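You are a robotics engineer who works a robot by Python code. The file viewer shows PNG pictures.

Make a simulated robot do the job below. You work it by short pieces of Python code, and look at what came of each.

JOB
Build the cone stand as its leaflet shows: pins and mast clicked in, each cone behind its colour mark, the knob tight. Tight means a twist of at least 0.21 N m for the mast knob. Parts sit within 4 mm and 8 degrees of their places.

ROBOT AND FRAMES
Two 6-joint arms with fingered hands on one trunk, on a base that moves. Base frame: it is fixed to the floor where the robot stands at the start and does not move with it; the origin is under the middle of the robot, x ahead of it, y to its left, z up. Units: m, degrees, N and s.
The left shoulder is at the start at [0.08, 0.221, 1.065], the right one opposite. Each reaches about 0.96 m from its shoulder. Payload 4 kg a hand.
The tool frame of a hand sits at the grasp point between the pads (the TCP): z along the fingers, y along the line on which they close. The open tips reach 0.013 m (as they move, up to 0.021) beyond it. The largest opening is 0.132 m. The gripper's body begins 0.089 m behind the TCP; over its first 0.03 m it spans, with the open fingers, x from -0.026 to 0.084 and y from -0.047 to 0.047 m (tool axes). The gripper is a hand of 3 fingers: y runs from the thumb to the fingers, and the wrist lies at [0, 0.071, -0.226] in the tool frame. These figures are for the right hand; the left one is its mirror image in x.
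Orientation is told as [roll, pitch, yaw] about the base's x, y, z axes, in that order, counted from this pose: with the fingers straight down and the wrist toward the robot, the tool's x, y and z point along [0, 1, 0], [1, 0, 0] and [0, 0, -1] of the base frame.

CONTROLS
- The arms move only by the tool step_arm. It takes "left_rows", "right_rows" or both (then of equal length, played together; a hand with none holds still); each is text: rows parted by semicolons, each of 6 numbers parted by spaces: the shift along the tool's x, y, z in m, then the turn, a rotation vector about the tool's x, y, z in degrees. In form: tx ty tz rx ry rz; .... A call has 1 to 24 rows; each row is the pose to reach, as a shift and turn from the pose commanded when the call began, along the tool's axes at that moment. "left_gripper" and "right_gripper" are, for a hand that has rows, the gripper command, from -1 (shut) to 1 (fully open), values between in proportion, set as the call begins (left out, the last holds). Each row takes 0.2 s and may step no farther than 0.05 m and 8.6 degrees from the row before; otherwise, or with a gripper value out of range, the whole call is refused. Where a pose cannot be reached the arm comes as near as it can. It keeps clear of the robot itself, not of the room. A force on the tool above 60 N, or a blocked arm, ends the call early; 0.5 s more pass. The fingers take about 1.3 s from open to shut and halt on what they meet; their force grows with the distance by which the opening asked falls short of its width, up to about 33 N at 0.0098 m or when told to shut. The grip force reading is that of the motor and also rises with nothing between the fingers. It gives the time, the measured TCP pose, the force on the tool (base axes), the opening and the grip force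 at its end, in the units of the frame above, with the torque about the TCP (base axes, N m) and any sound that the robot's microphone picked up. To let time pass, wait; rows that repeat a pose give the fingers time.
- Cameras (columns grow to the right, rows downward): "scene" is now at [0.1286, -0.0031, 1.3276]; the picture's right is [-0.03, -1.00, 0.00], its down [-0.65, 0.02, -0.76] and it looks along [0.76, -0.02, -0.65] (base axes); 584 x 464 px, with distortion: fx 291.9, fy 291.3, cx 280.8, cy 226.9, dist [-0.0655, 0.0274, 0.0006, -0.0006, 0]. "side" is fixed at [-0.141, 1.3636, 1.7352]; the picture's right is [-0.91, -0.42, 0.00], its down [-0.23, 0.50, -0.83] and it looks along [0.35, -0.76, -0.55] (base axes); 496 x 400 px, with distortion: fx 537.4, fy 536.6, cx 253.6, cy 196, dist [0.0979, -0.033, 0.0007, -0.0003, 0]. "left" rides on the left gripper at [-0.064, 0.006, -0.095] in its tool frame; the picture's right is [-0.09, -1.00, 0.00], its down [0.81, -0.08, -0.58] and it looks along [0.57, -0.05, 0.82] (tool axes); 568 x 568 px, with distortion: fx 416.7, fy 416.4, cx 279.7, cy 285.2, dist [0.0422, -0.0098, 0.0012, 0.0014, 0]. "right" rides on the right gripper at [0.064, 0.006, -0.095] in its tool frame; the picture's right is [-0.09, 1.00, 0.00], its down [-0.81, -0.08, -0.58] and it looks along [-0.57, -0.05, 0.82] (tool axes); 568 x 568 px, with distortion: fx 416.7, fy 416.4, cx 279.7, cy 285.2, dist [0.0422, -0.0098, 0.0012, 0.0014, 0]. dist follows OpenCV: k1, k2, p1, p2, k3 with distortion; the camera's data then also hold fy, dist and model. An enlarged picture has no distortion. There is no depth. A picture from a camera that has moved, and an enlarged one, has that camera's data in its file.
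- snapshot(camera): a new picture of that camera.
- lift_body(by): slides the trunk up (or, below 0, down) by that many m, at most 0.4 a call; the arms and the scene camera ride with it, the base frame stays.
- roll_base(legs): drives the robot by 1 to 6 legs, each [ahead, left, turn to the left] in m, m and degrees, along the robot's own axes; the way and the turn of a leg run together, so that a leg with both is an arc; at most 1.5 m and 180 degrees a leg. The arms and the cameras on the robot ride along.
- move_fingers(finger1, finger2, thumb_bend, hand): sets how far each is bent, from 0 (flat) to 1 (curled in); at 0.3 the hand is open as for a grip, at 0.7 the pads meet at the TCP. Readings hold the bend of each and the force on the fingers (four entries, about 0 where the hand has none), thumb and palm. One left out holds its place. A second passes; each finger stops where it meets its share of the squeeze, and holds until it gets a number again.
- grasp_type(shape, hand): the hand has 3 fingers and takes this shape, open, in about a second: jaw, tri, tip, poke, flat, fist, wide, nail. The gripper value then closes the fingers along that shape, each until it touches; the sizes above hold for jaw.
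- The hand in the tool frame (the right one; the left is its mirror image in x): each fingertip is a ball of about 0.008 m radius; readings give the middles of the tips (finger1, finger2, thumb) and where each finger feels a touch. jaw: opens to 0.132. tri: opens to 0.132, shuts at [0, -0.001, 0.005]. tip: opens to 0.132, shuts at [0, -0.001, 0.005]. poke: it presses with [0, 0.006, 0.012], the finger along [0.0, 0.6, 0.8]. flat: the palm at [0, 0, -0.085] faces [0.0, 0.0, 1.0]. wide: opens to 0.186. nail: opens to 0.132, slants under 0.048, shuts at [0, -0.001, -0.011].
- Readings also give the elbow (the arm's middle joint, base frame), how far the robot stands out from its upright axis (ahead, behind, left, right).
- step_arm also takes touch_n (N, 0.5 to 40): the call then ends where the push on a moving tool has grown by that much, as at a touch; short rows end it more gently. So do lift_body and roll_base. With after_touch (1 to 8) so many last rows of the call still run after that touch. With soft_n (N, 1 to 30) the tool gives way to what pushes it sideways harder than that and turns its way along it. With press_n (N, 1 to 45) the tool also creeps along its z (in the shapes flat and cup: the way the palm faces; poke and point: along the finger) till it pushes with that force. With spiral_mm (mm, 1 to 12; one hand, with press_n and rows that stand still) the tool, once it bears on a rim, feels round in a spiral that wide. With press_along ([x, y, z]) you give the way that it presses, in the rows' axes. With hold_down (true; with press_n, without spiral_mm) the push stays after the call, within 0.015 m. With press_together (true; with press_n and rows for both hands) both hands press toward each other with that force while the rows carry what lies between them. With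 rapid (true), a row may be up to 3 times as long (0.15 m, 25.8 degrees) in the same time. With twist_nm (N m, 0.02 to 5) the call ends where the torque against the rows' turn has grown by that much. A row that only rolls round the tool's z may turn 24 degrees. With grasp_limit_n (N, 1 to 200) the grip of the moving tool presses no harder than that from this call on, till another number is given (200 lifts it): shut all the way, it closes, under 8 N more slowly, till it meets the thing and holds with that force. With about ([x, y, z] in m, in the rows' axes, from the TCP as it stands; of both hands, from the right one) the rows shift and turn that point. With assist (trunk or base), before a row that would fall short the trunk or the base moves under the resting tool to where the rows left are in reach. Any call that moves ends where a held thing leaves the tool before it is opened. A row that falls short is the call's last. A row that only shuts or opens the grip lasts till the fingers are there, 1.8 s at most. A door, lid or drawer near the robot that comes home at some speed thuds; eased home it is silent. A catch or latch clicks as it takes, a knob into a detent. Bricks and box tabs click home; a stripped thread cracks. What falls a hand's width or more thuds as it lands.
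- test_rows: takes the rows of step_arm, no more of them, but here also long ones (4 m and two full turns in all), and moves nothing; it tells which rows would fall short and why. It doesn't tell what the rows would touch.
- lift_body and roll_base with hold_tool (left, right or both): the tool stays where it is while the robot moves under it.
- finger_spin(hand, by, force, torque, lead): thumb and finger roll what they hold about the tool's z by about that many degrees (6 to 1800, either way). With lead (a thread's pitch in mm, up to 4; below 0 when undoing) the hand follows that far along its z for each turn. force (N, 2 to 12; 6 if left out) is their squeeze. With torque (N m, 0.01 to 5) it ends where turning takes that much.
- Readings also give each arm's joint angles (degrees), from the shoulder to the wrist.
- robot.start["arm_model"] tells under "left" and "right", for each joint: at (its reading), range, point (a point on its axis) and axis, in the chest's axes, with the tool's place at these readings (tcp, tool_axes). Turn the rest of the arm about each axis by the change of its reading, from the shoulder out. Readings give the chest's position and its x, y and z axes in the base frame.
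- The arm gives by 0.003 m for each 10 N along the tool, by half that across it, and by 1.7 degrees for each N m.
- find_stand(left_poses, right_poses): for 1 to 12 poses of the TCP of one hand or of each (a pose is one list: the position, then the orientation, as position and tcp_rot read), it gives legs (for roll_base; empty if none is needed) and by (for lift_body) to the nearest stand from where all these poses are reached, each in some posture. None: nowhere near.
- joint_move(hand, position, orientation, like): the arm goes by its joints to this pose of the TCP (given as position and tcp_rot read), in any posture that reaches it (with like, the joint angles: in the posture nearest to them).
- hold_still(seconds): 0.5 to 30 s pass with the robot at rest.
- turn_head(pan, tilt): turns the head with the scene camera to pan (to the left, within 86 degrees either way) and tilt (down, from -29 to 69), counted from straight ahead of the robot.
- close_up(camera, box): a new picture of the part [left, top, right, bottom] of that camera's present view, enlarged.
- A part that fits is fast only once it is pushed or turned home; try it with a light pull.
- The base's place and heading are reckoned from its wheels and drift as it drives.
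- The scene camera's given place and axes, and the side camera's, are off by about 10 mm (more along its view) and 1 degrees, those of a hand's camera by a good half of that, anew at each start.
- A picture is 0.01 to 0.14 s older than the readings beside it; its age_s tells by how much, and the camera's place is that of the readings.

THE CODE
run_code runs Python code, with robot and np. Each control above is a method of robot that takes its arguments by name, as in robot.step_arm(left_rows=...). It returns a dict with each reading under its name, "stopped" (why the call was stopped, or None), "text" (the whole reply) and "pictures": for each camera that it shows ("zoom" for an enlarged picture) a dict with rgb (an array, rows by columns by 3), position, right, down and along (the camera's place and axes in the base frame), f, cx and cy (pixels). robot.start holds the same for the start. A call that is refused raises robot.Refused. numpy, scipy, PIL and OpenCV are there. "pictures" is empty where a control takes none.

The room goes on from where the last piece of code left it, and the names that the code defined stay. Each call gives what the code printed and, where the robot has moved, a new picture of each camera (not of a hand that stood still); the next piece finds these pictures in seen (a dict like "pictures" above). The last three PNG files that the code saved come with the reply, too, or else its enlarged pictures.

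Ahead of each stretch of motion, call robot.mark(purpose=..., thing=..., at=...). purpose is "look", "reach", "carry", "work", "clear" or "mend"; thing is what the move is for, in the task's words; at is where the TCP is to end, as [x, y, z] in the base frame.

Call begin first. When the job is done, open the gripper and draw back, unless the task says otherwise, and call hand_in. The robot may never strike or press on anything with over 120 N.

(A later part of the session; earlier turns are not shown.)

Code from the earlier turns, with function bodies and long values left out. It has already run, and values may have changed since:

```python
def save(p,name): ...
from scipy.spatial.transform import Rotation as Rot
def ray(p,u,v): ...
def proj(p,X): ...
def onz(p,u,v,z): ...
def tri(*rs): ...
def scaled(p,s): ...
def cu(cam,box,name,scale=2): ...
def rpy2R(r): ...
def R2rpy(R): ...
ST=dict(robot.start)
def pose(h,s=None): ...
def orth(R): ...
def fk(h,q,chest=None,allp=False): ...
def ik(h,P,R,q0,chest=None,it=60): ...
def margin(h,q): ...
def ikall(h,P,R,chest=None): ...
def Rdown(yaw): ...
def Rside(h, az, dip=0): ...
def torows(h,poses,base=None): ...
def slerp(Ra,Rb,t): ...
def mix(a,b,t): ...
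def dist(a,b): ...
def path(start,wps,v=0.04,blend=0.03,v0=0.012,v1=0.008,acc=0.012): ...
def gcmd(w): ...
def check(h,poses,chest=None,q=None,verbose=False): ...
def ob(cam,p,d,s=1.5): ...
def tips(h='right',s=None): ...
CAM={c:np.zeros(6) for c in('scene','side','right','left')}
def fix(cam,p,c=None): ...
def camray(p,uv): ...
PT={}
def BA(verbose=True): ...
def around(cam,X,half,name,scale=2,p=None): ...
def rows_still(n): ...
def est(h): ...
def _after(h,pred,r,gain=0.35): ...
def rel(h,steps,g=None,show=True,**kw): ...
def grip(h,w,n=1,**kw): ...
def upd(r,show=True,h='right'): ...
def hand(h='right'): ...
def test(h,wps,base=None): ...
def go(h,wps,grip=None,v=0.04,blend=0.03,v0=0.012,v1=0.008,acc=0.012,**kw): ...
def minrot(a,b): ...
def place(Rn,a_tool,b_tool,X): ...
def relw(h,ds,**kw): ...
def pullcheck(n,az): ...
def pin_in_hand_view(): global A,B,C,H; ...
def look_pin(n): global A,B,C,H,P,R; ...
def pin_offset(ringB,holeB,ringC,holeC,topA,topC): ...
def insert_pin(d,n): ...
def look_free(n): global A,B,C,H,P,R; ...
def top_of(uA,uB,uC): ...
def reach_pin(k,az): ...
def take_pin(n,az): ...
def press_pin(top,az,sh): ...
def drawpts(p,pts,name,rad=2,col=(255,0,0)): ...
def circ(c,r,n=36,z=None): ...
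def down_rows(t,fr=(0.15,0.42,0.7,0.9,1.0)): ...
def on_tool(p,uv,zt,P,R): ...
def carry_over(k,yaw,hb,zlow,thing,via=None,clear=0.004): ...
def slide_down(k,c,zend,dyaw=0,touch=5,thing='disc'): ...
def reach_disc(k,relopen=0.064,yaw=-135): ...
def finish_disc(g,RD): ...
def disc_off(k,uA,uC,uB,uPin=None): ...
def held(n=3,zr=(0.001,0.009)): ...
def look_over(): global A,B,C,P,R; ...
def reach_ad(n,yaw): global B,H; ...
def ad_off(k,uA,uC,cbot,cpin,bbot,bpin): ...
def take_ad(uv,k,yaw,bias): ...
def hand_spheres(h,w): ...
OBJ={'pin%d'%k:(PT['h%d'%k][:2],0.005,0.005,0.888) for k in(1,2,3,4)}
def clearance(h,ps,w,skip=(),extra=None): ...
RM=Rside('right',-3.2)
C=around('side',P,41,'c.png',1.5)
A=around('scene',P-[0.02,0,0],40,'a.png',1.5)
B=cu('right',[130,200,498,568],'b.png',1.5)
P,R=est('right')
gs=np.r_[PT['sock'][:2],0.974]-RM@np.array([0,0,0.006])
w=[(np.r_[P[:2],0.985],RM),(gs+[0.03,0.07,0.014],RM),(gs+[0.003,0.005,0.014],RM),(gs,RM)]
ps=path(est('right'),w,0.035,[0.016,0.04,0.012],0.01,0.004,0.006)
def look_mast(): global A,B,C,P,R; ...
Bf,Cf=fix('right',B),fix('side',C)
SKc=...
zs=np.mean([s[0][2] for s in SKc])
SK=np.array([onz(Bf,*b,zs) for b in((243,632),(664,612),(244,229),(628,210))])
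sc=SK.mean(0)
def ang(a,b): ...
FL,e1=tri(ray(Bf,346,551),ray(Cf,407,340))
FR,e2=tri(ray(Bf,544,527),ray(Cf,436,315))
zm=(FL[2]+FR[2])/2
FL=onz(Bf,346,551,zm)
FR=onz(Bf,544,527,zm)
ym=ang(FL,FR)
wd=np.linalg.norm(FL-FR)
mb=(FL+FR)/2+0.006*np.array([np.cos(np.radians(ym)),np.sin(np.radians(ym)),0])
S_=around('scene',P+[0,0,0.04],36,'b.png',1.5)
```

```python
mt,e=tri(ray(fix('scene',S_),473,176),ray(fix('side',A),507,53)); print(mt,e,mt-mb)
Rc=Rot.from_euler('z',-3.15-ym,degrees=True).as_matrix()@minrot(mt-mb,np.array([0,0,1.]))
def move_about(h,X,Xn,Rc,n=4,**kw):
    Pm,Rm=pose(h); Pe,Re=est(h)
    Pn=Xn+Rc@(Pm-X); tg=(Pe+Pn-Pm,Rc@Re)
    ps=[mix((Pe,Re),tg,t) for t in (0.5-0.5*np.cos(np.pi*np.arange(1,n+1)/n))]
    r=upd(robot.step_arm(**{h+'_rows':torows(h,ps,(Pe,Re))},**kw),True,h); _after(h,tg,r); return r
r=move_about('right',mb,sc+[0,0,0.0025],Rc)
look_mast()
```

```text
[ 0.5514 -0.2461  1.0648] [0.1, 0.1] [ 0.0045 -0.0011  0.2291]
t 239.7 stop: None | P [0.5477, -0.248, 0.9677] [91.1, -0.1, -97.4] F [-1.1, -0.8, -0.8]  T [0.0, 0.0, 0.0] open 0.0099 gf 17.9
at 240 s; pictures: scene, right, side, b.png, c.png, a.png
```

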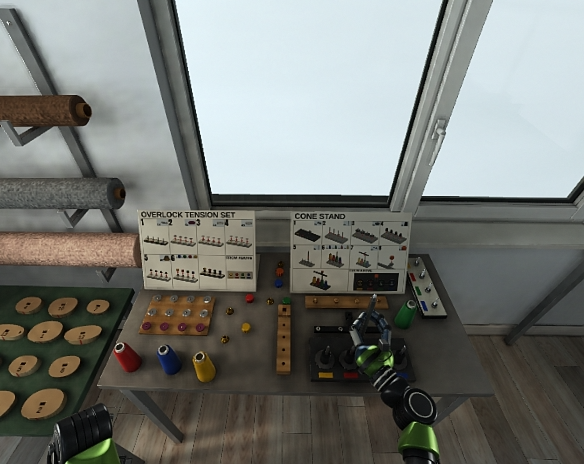

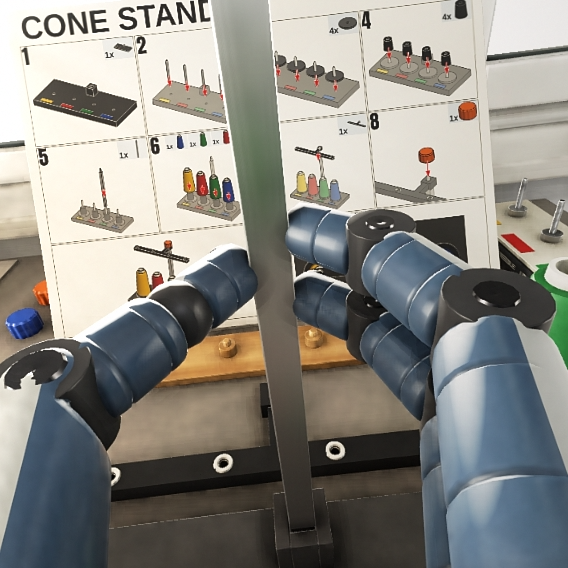

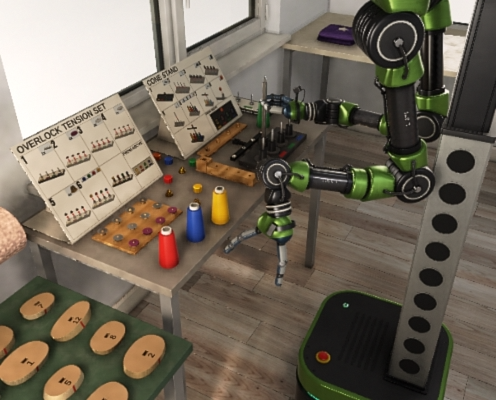

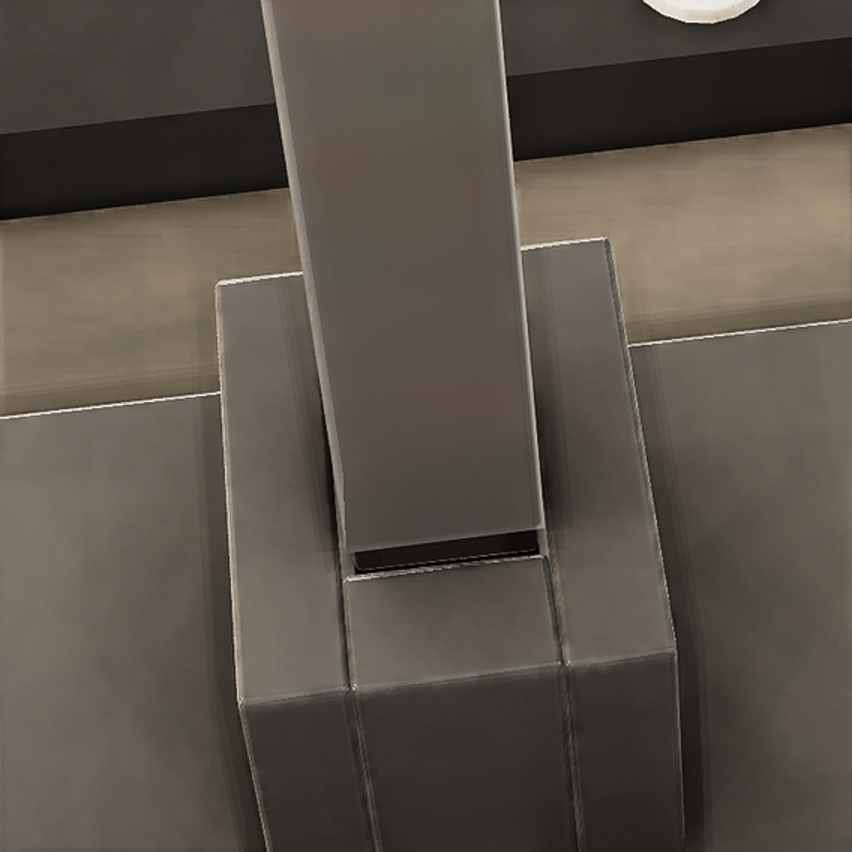

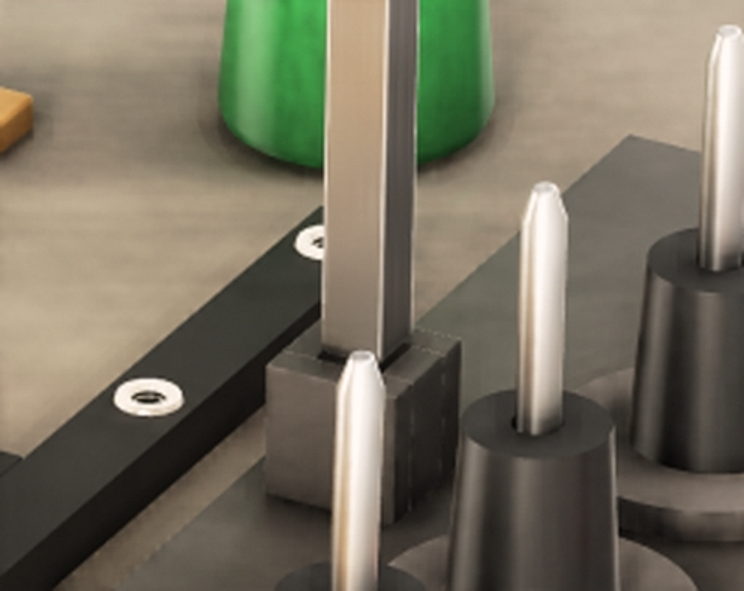

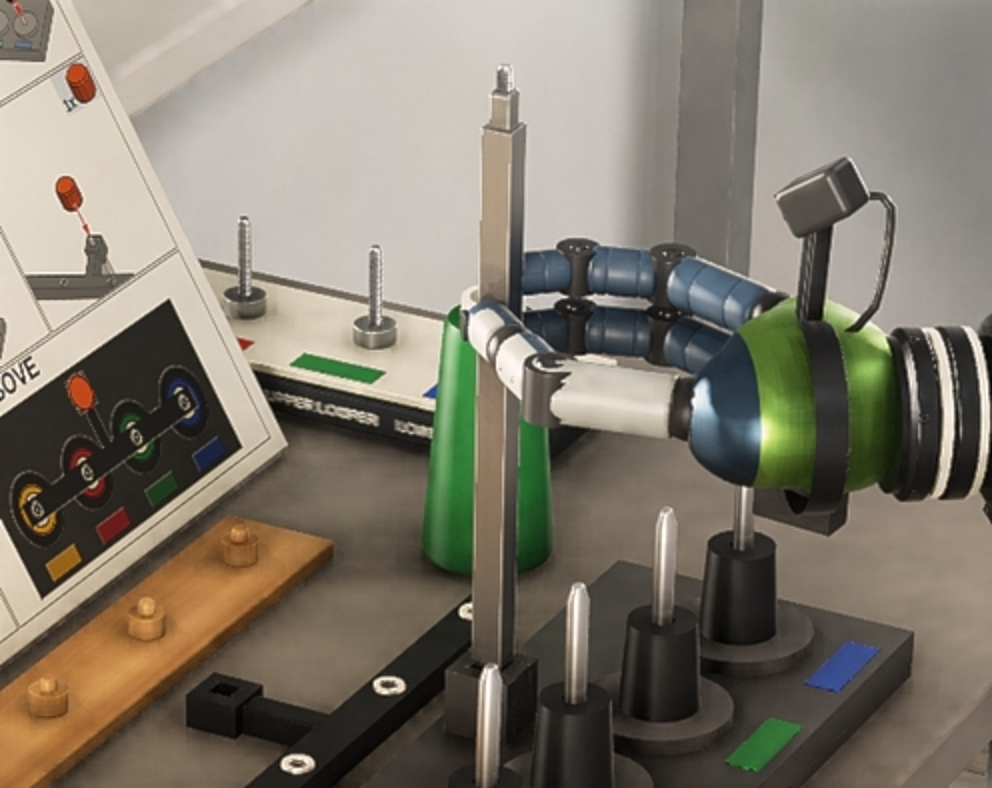

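```python
robot.mark(purpose='work',thing='mast',at=[0.548,-0.248,0.938])
r=relw('right',[[0.0002,0,-z] for z in (0.0015,0.003,0.0045,0.006,0.009,0.013,0.017,0.021,0.024,0.027,0.030,0.033,0.036)],touch_n=5); hand()
look_mast()
```

```text
t 242.7 stop: stopped in row 12 (right hand): the force on the tool changed by as much as was asked; the commanded pose now lies on the row's line, as far along as the tool got | P [0.5478, -0.247, 0.9409] [91.1, -0.1, -97.4] F [-1.5, -0.5, -0.5]  T [0.02, 0.0, 0.0] open 0.0087 gf 18.5
    {'heard': 'snap', 'stopped in row 12 (right hand)': "the force on the tool changed by as much as was asked; the commanded pose now lies on the row's line, as far along as the tool got"}
{'finger forces': [9.2, 8.1, 0.0, 0.0, 16.6, 0.0], 'fingertips': [[0.0116, 0.0112, 0.0049], [-0.012, 0.0113, 0.005], [-0.0005, -0.0132, 0.004]], 'touch': [[0.0123, 0.0046, 0.0045], [-0.0124, 0.0048, 0.0036], [-0.0002, -0.0073, 0.0039]], 'joint angles': [16.0, -19.3, 0.0, 100.4, 98.9, -49.4, -13.3]} chest [0.0004, 0.0001, 1.3933]
at 243 s; pictures: scene, right, side, b.png, c.png, a.png
```

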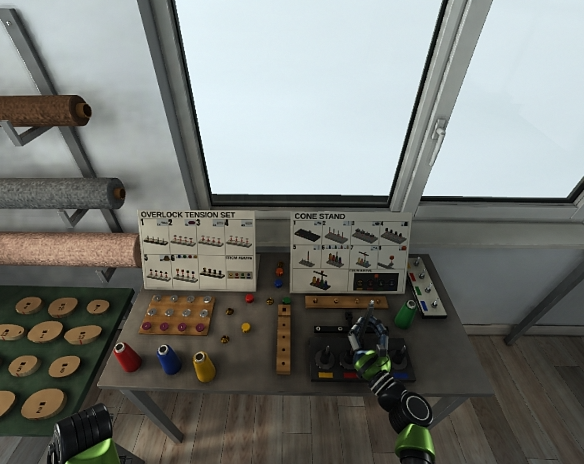

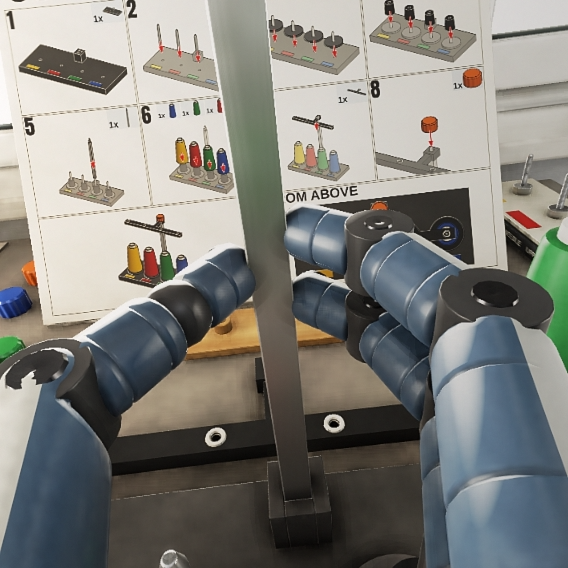

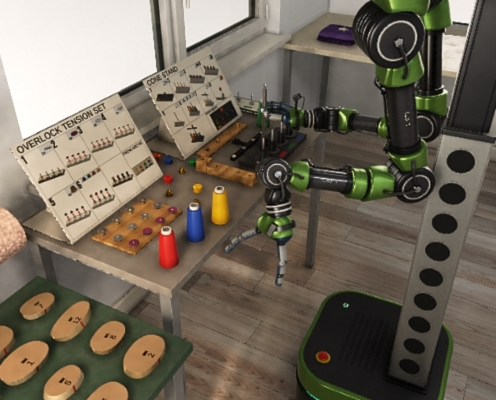

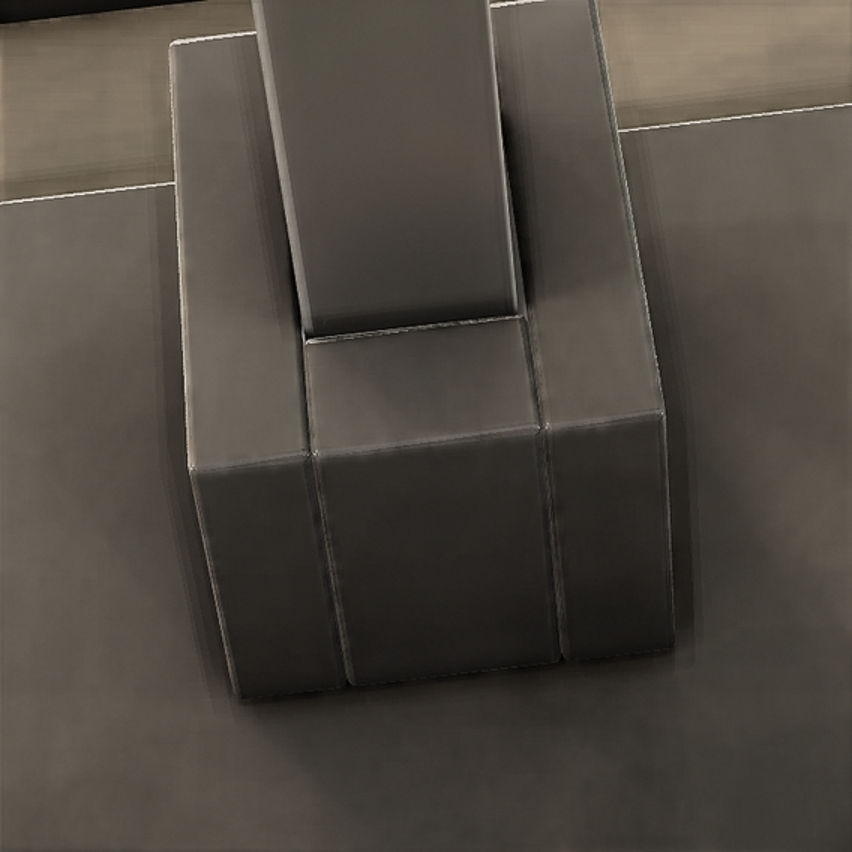

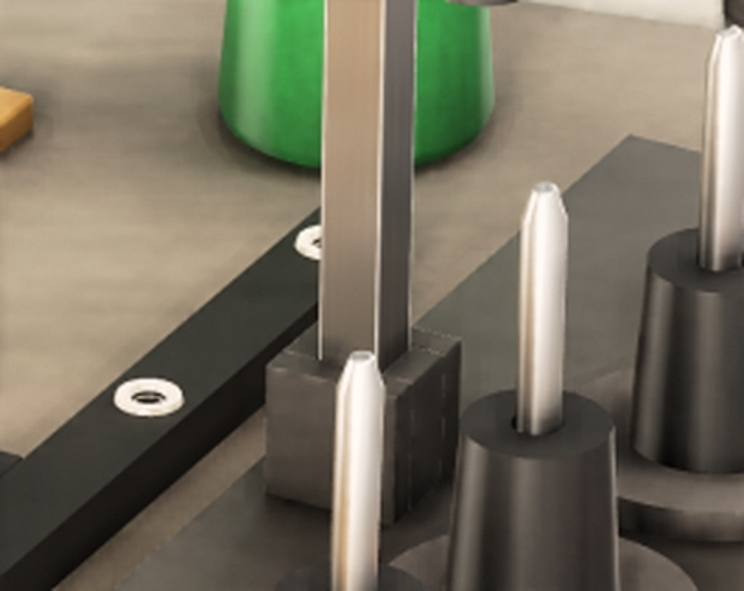

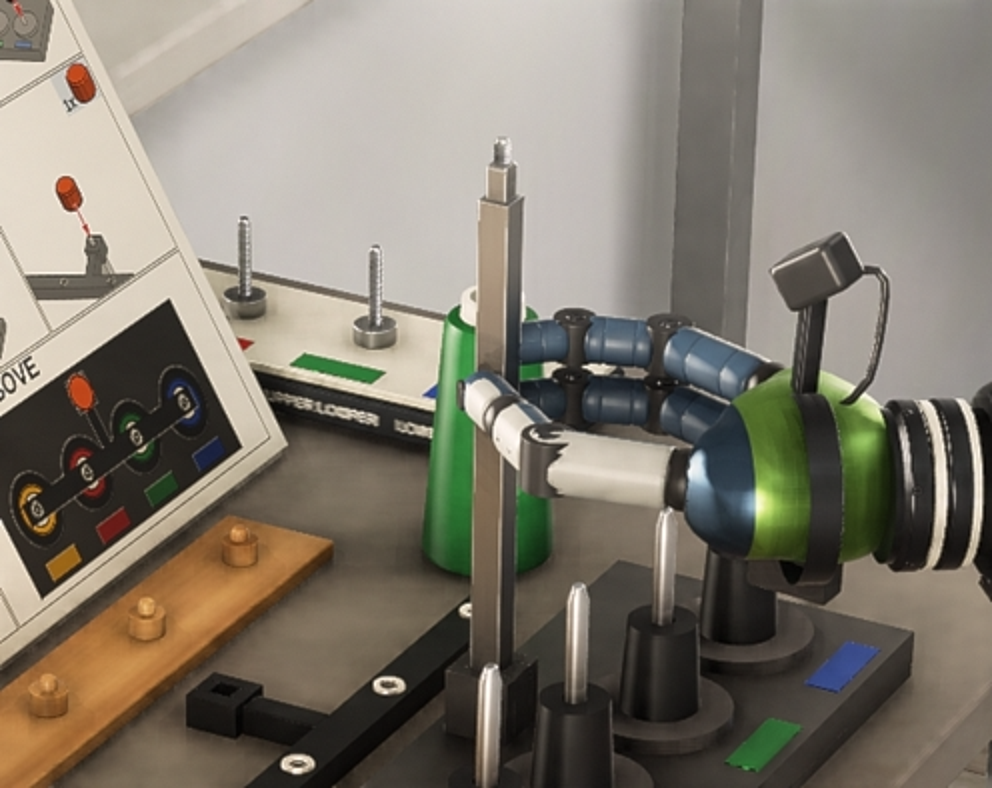

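```python
r=relw('right',[[0,0,-z] for z in (0.002,0.004,0.006,0.008)],touch_n=10)
r=relw('right',[[0,0,z] for z in (0.002,0.004,0.006,0.008)],touch_n=5); hand()
look_mast()
A=around('scene',P+[0,0,0.04],36,'b.png',1.5); C=around('side',PT['sock']+[0,0,0.11],50,'a.png',2)
```

```text
t 244.2 stop: stopped in row 4 (right hand): the force on the tool changed by as much as was asked; the commanded pose now lies on the row's line, as far along as the tool got | P [0.5478, -0.247, 0.9406] [91.6, 0.0, -97.4] F [-1.3, -1.0, 2.9]  T [0.02, -0.01, 0.0] open 0.0087 gf 18.3
    {'stopped in row 4 (right hand)': "the force on the tool changed by as much as was asked; the commanded pose now lies on the row's line, as far along as the tool got"}
t 245.5 stop: stopped in row 4 (right hand): the force on the tool changed by as much as was asked; the commanded pose now lies on the row's line, as far along as the tool got | P [0.5479, -0.247, 0.941] [91.0, 0.0, -97.5] F [-2.8, -2.4, -3.2]  T [0.0, -0.02, 0.02] open 0.0087 gf 18.2
    {'stopped in row 4 (right hand)': "the force on the tool changed by as much as was asked; the commanded pose now lies on the row's line, as far along as the tool got"}
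{'finger forces': [9.9, 8.1, 0.1, 0.0, 16.4, 0.1], 'fingertips': [[0.0116, 0.0112, 0.0049], [-0.012, 0.0113, 0.005], [0.0004, -0.0128, 0.0022]], 'touch': [[0.0119, 0.0055, 0.0041], [-0.0124, 0.0046, 0.0038], [0.0003, -0.0067, 0.0036]], 'joint angles': [16.0, -19.3, 0.0, 100.5, 98.7, -49.3, -13.0]} chest [0.0005, 0.0004, 1.3936]
at 246 s; pictures: scene, side, c.png, b.png, a.png
```

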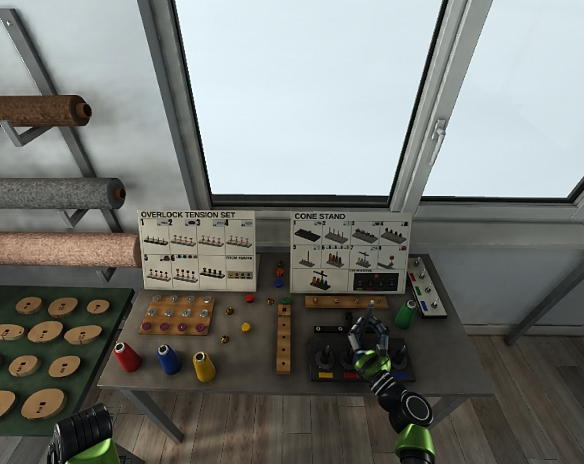

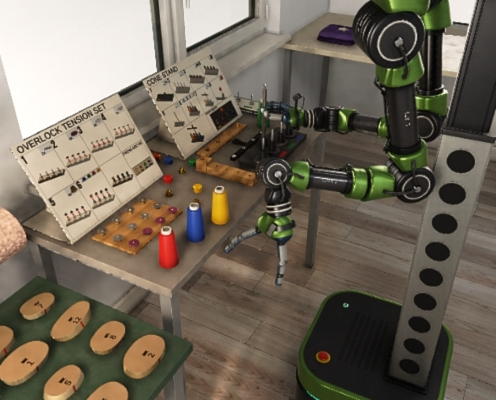

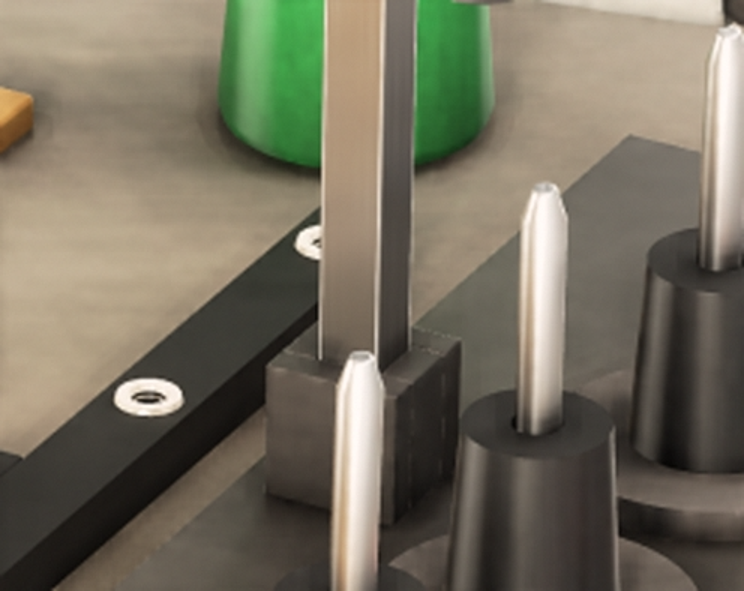

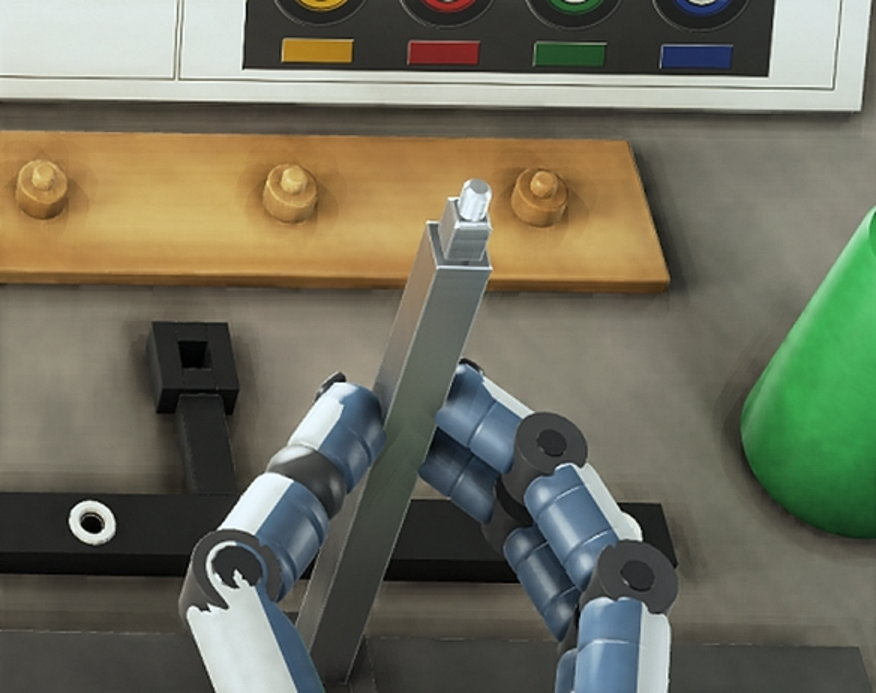

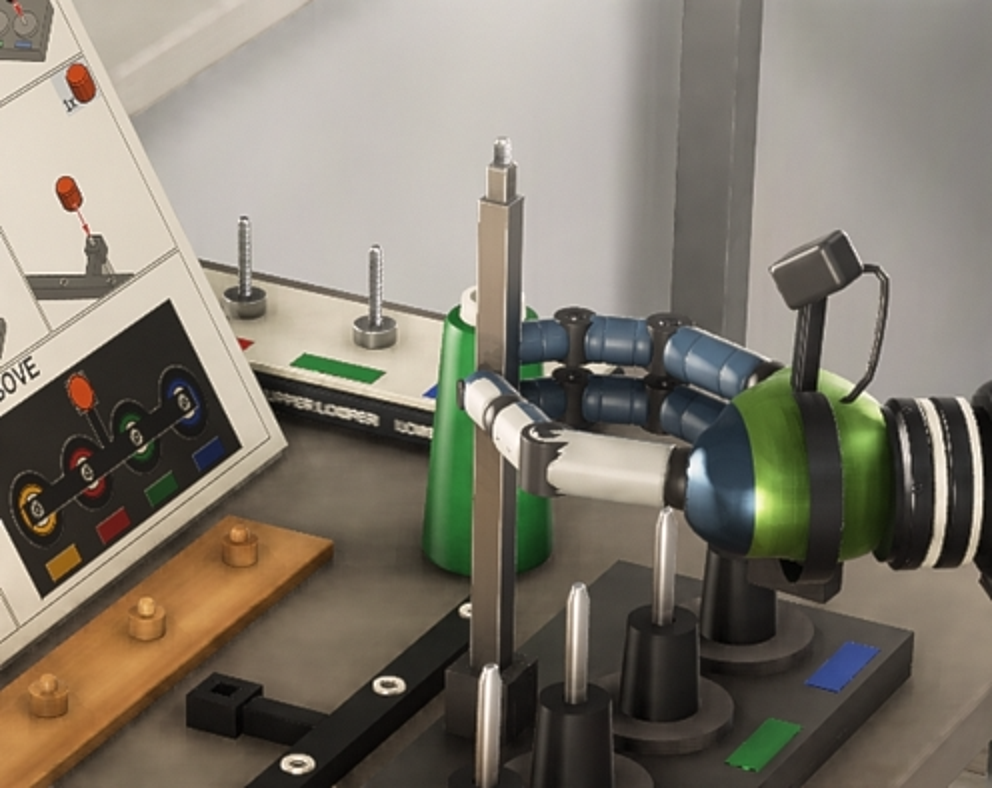

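```python
import inspect
print(OBJ)
print({k:np.round(v,4).tolist() for k,v in PT.items()})
from PIL import Image
for c in ['scene','side']:
    r=robot.snapshot(camera=c); p=r['pictures'][c]; globals()['S_'+c]=p
    Image.fromarray(p['rgb']).resize((p['rgb'].shape[1]*2,p['rgb'].shape[0]*2),Image.LANCZOS).save(c+'_now.png')
print(r['text'])
```

```text
{'pin1': (array([ 0.507 , -0.1367]), 0.005, 0.005, 0.888), 'pin2': (array([ 0.5028, -0.2081]), 0.005, 0.005, 0.888), 'pin3': (array([ 0.4987, -0.2801]), 0.005, 0.005, 0.888), 'pin4': (array([ 0.4947, -0.3519]), 0.005, 0.005, 0.888), 'mast': (array([ 0.6737, -0.0238]), 0.009, 0.009, 1.019), 'green': (array([ 0.6305, -0.4205]), 0.027, 0.017, 0.892), 'ycone': (array([0.4886, 0.2131]), 0.027, 0.017, 0.892), 'bcone': (array([0.5116, 0.3185]), 0.027, 0.017, 0.892)}
{'adA': [0.5447, -0.5312, 0.8146], 'adB': [0.4571, -0.5105, 0.8146], 'adC': [0.4643, -0.4568, 0.8145], 'ad_l': [0.562, 0.0798, 0.8146], 'barhole': [0.6614, -0.2427, 0.7938], 'baseBLtop': [0.5805, -0.0988, 0.8012], 'baseBRtop': [0.5633, -0.3979, 0.8011], 'baseFLbot': [0.4532, -0.0918, 0.7835], 'baseFLtop': [0.4533, -0.0908, 0.8012], 'baseFRtop': [0.4366, -0.3898, 0.8011], 'bcone': [0.5116, 0.3185, 0.8915], 'd1': [0.7241, -0.136, 0.8023], 'd2': [0.7201, -0.2095, 0.8023], 'd3': [0.7162, -0.2836, 0.8022], 'd4': [0.7118, -0.3575, 0.8022], 'e1': [0.6161, -0.1327, 0.7924], 'e2': [0.612, -0.2043, 0.7923], 'e3': [0.6079, -0.276, 0.7923], 'e4': [0.6038, -0.3481, 0.7923], 'green': [0.6305, -0.4205, 0.8916], 'h1': [0.507, -0.1367, 0.8011], 'h2': [0.5028, -0.2081, 0.8012], 'h3': [0.4987, -0.2801, 0.8012], 'h4': [0.4947, -0.3519, 0.8012], 'leaf2BR': [0.7777, 0.0748, 0.7846], 'leafBL': [0.7674, -0.049, 0.7856], 'masttop': [0.6744, -0.0239, 1.0175], 'pin1top': [0.4988, -0.0138, 0.8855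], 'pin2top': [0.5407, -0.0162, 0.8854], 'pin3top': [0.5826, -0.0186, 0.8854], 'pin4top': [0.6246, -0.0212, 0.8853], 'r1': [0.4985, -0.014, 0.8074], 'r2': [0.5404, -0.0163, 0.8074], 'r3': [0.5826, -0.0187, 0.8074], 'r4': [0.6241, -0.0211, 0.8074], 'rackFLbot': [0.4776, 0.0075, 0.7815], 'rackFLtop': [0.4783, 0.0069, 0.8074], 'rackFRtop': [0.4758, -0.0326, 0.8075], 'sock': [0.5524, -0.2466, 0.8274], 'ycone': [0.4886, 0.2131, 0.8915], 'T1': [0.5064, -0.1353, 0.8874], 'T2': [0.503, -0.2078, 0.8873], 'T3': [0.4999, -0.2788, 0.8873], 'T4': [0.4942, -0.3514, 0.8873]}
taken
at 246 s; pictures: scene_now.png, side_now.png
```

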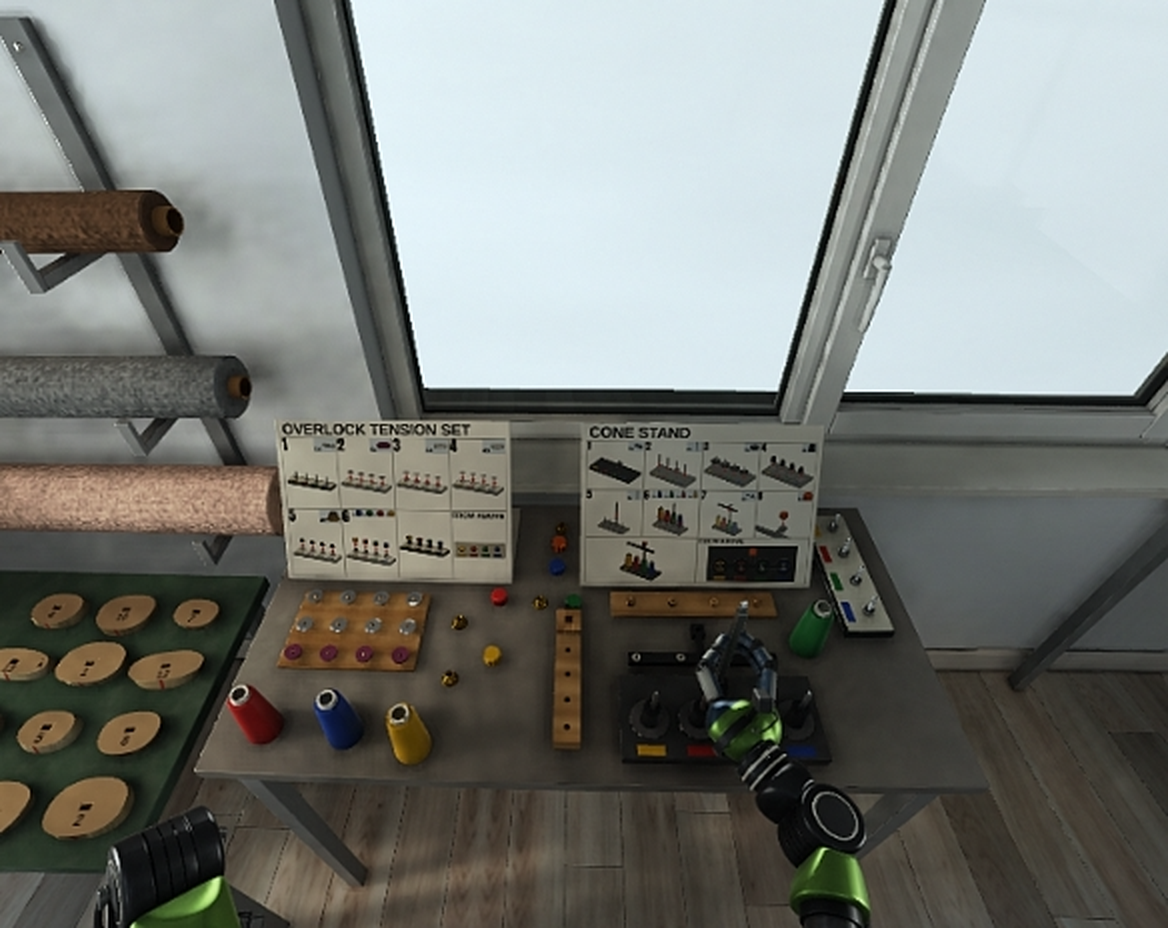

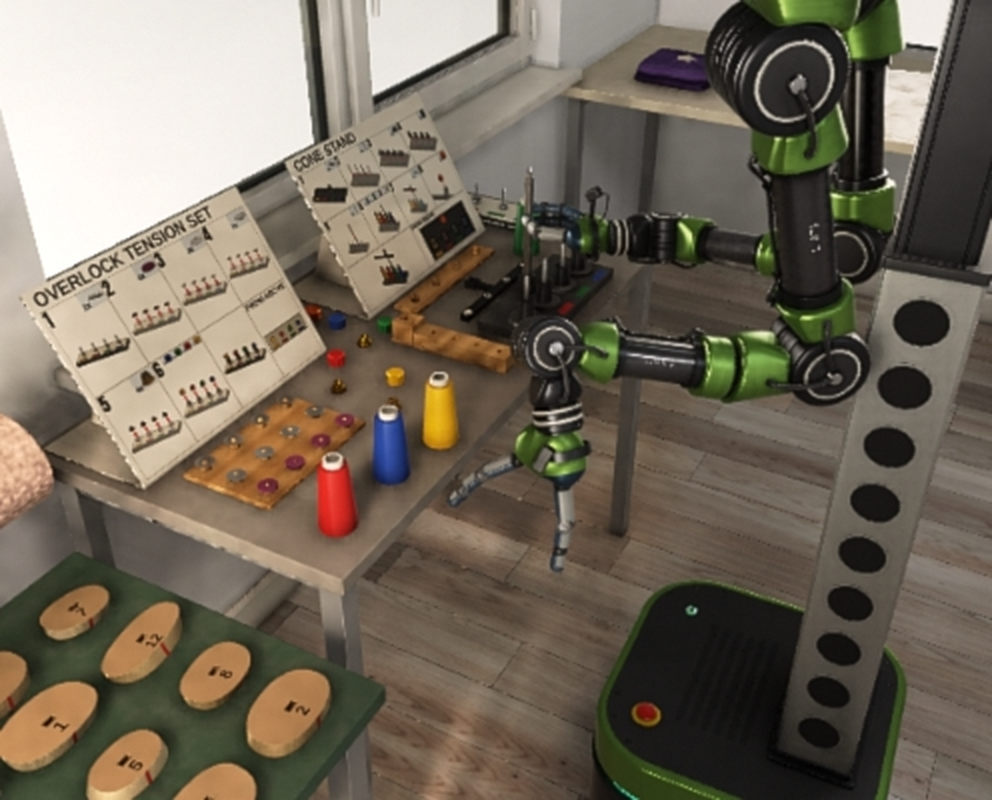

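```python
L=cu('scene',[288,235,418,300],'leaf.png',2)
Z1=cu('scene',[100,330,230,395],'cones_sc.png',2)
Z2=cu('side',[140,170,250,280],'cones_sd.png',2)
print(CAM)
```

```text
{'scene': array([-0.0017, -0.0058, -0.0069, -0.8227, -0.2618,  0.4463]), 'side': array([ 0.0011,  0.0019,  0.008 ,  0.1271,  0.3822, -0.4147]), 'right': array([ 0.0011,  0.0012, -0.0048,  0.1343,  0.0407, -0.1344]), 'left': array([ 0., -0., -0., -0.,  0.,  0.])}
at 246 s; pictures: leaf.png, cones_sc.png, cones_sd.png
```

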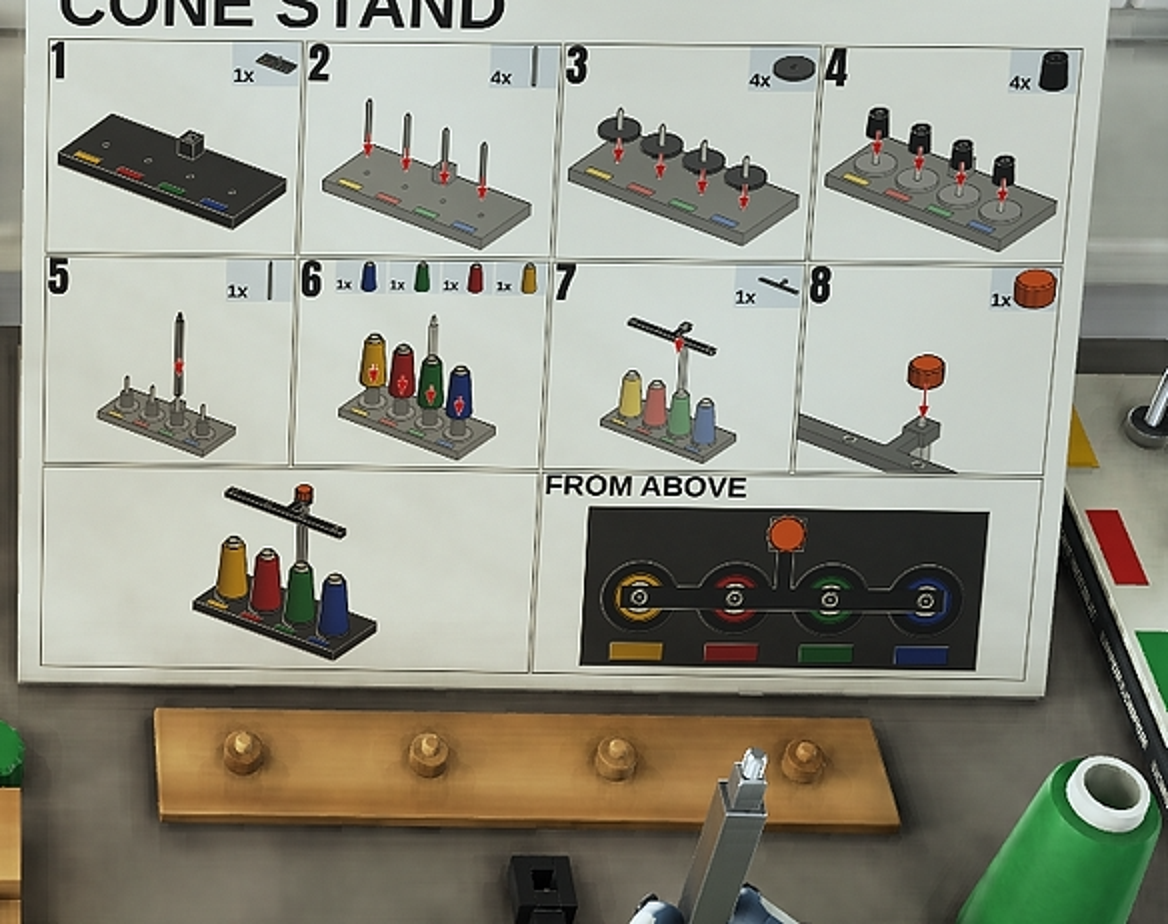

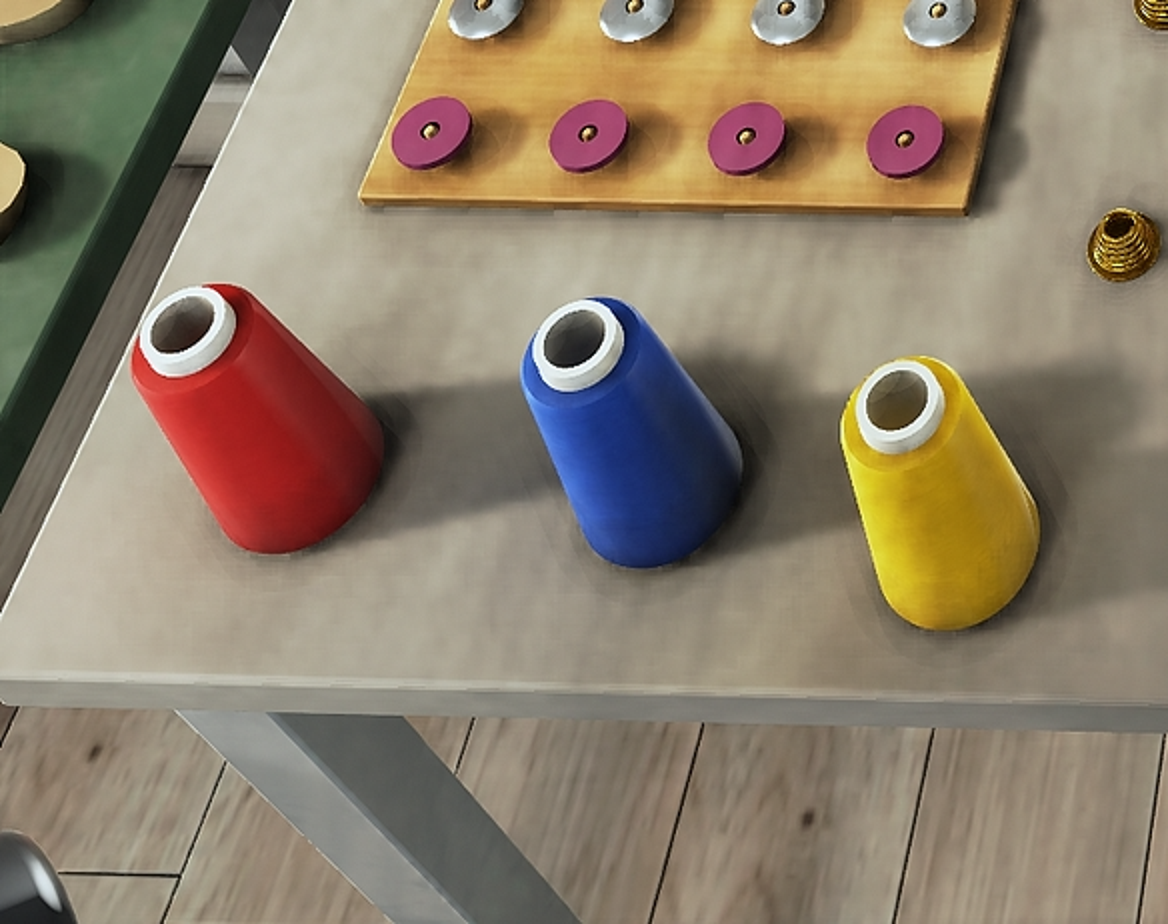

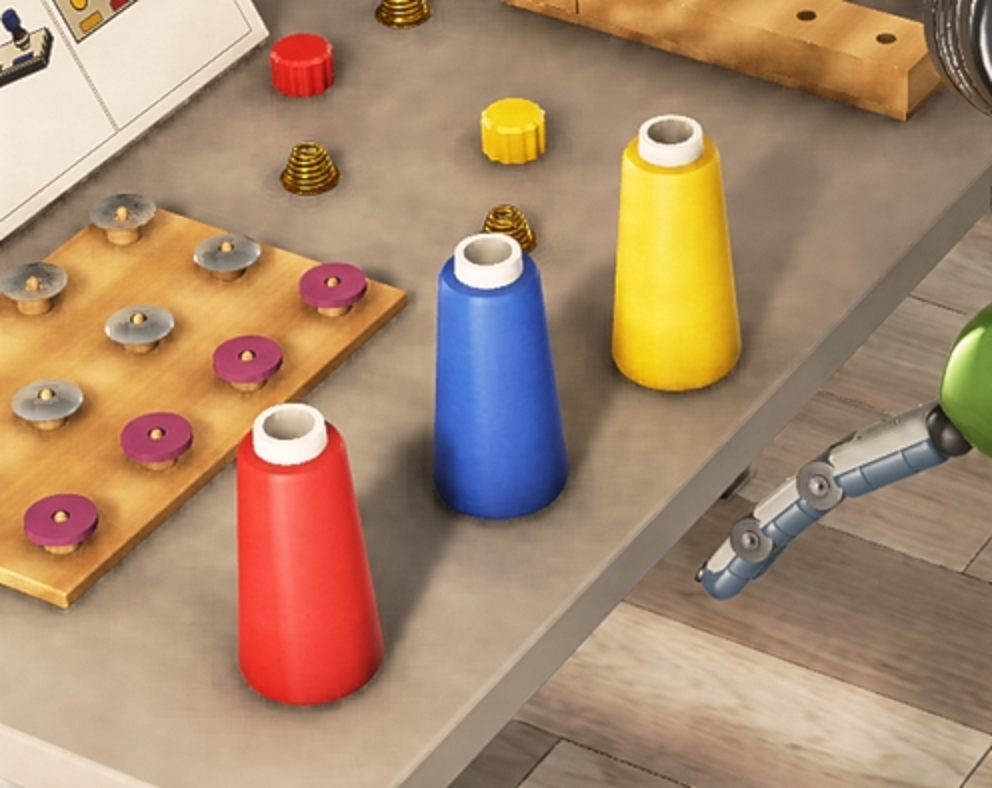

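```python
for n,a,b in (('rcone',(184,325),(289,424)),('bcone',(576,338),(488,252)),('ycone',(898,400),(671,132))):
    print(n,tri(ray(fix('scene',Z1),*a),ray(fix('side',Z2),*b)), onz(fix('scene',Z1),*a,0.8914),onz(fix('side',Z2),*b,0.8914))
print(tri(ray(fix('scene',A),477,187),ray(fix('side',C),502,138)))
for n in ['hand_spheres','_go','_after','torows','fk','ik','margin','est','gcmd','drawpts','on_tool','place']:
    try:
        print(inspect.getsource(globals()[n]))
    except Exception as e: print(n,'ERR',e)
print(robot.start['arm_model'])
print(ST)
```

```text
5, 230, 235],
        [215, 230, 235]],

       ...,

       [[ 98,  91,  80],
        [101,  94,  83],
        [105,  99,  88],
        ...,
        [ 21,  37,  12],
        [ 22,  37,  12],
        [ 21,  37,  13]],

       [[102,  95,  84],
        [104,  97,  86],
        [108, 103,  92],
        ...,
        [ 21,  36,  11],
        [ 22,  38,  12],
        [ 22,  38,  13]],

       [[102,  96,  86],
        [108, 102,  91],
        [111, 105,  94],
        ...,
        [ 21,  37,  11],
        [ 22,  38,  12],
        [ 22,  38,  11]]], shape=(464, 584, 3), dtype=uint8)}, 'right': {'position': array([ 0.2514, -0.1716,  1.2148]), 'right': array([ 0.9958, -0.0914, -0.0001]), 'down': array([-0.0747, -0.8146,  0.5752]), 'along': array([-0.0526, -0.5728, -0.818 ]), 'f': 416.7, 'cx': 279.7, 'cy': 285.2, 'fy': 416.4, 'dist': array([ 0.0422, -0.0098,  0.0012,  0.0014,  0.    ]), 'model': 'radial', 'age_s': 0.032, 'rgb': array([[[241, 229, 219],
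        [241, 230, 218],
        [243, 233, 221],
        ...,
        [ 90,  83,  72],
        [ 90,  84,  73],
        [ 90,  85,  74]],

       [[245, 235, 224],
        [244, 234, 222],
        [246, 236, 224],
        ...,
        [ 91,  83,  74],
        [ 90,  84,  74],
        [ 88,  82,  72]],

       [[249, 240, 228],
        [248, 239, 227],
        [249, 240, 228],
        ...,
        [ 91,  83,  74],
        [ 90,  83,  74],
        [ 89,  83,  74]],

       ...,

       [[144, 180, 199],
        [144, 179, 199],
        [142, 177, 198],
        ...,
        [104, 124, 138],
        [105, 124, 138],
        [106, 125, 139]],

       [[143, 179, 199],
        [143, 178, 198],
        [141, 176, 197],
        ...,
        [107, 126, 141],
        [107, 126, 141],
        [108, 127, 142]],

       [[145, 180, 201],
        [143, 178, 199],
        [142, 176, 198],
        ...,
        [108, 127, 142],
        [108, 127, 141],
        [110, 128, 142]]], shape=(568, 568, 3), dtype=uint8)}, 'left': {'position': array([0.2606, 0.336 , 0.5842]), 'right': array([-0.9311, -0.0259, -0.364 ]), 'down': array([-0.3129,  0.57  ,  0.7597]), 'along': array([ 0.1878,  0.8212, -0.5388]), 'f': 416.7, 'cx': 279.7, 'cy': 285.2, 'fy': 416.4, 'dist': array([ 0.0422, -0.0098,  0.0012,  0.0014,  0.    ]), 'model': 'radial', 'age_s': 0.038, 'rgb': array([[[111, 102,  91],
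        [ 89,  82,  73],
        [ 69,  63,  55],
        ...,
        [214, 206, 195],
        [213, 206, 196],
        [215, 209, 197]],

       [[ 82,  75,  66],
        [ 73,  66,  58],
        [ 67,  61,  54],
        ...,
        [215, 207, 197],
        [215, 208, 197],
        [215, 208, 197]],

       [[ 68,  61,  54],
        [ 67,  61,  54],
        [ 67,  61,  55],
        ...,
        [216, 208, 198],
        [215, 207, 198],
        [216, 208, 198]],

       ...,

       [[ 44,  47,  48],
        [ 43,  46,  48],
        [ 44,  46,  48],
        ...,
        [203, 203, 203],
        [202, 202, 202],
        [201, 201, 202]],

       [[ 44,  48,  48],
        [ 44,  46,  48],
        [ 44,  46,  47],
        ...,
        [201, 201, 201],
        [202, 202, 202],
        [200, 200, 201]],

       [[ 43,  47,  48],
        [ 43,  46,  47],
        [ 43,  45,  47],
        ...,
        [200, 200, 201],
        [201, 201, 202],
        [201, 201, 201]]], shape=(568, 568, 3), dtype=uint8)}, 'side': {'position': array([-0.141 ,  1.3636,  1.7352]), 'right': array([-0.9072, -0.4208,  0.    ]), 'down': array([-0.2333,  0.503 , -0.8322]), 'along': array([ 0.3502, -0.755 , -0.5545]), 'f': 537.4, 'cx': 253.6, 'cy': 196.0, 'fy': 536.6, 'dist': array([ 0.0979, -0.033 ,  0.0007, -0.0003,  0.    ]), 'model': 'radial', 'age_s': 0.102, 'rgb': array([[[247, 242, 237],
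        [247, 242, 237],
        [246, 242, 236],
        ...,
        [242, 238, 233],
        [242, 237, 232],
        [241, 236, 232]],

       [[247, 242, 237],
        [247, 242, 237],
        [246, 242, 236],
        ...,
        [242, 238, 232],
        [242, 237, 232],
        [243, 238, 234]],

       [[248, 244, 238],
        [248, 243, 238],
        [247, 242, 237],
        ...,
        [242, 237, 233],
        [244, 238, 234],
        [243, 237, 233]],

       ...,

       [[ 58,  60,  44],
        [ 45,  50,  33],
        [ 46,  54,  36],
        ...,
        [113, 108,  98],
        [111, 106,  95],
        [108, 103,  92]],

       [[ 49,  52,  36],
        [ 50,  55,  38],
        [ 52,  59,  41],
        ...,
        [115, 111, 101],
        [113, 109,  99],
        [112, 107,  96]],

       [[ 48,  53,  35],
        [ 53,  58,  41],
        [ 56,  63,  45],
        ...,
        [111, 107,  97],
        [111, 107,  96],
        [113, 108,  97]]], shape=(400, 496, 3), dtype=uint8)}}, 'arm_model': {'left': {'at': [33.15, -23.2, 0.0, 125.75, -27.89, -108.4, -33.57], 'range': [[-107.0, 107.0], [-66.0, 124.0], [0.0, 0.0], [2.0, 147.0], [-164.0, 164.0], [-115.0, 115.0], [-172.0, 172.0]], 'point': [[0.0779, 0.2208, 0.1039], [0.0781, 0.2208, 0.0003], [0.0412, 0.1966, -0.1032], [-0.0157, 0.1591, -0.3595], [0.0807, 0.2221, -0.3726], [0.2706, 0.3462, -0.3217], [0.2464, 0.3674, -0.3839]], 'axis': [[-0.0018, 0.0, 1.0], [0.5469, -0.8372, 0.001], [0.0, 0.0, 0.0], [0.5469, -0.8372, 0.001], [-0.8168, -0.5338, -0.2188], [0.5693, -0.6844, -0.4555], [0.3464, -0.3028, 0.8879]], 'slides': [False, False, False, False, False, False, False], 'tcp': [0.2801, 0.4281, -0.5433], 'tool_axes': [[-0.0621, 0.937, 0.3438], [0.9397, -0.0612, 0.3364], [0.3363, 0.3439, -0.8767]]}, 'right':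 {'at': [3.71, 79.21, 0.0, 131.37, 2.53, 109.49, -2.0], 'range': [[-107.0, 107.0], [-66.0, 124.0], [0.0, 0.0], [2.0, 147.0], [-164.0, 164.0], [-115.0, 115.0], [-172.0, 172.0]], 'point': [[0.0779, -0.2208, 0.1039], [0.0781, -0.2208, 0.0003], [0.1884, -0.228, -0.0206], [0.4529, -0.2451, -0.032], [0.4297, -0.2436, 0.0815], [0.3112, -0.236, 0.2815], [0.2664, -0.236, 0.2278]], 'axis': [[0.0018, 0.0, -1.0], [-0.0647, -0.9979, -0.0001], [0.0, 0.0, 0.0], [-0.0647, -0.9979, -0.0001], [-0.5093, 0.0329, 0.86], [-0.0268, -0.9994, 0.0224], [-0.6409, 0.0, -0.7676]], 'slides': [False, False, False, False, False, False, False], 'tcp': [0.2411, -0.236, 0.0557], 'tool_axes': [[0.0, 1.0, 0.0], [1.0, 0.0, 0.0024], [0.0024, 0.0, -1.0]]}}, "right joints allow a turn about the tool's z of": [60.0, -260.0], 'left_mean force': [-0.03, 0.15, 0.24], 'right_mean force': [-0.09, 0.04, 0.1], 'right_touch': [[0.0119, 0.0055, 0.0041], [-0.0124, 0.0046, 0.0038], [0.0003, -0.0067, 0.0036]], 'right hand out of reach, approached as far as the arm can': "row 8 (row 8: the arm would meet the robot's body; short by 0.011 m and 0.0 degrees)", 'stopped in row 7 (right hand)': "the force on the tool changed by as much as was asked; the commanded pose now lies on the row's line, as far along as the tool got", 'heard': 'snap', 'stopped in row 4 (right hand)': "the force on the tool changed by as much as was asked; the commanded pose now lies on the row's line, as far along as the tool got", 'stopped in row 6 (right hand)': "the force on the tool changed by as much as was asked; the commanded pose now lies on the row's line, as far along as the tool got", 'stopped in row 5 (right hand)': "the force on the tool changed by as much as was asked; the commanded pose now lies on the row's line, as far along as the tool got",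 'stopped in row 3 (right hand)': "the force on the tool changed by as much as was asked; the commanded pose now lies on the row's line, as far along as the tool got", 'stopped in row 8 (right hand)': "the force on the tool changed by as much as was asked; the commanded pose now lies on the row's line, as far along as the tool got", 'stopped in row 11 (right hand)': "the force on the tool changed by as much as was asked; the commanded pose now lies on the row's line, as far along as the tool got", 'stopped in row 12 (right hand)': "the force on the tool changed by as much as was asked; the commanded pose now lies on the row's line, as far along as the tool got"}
at 246 s; pictures: none, as the robot has not moved
```

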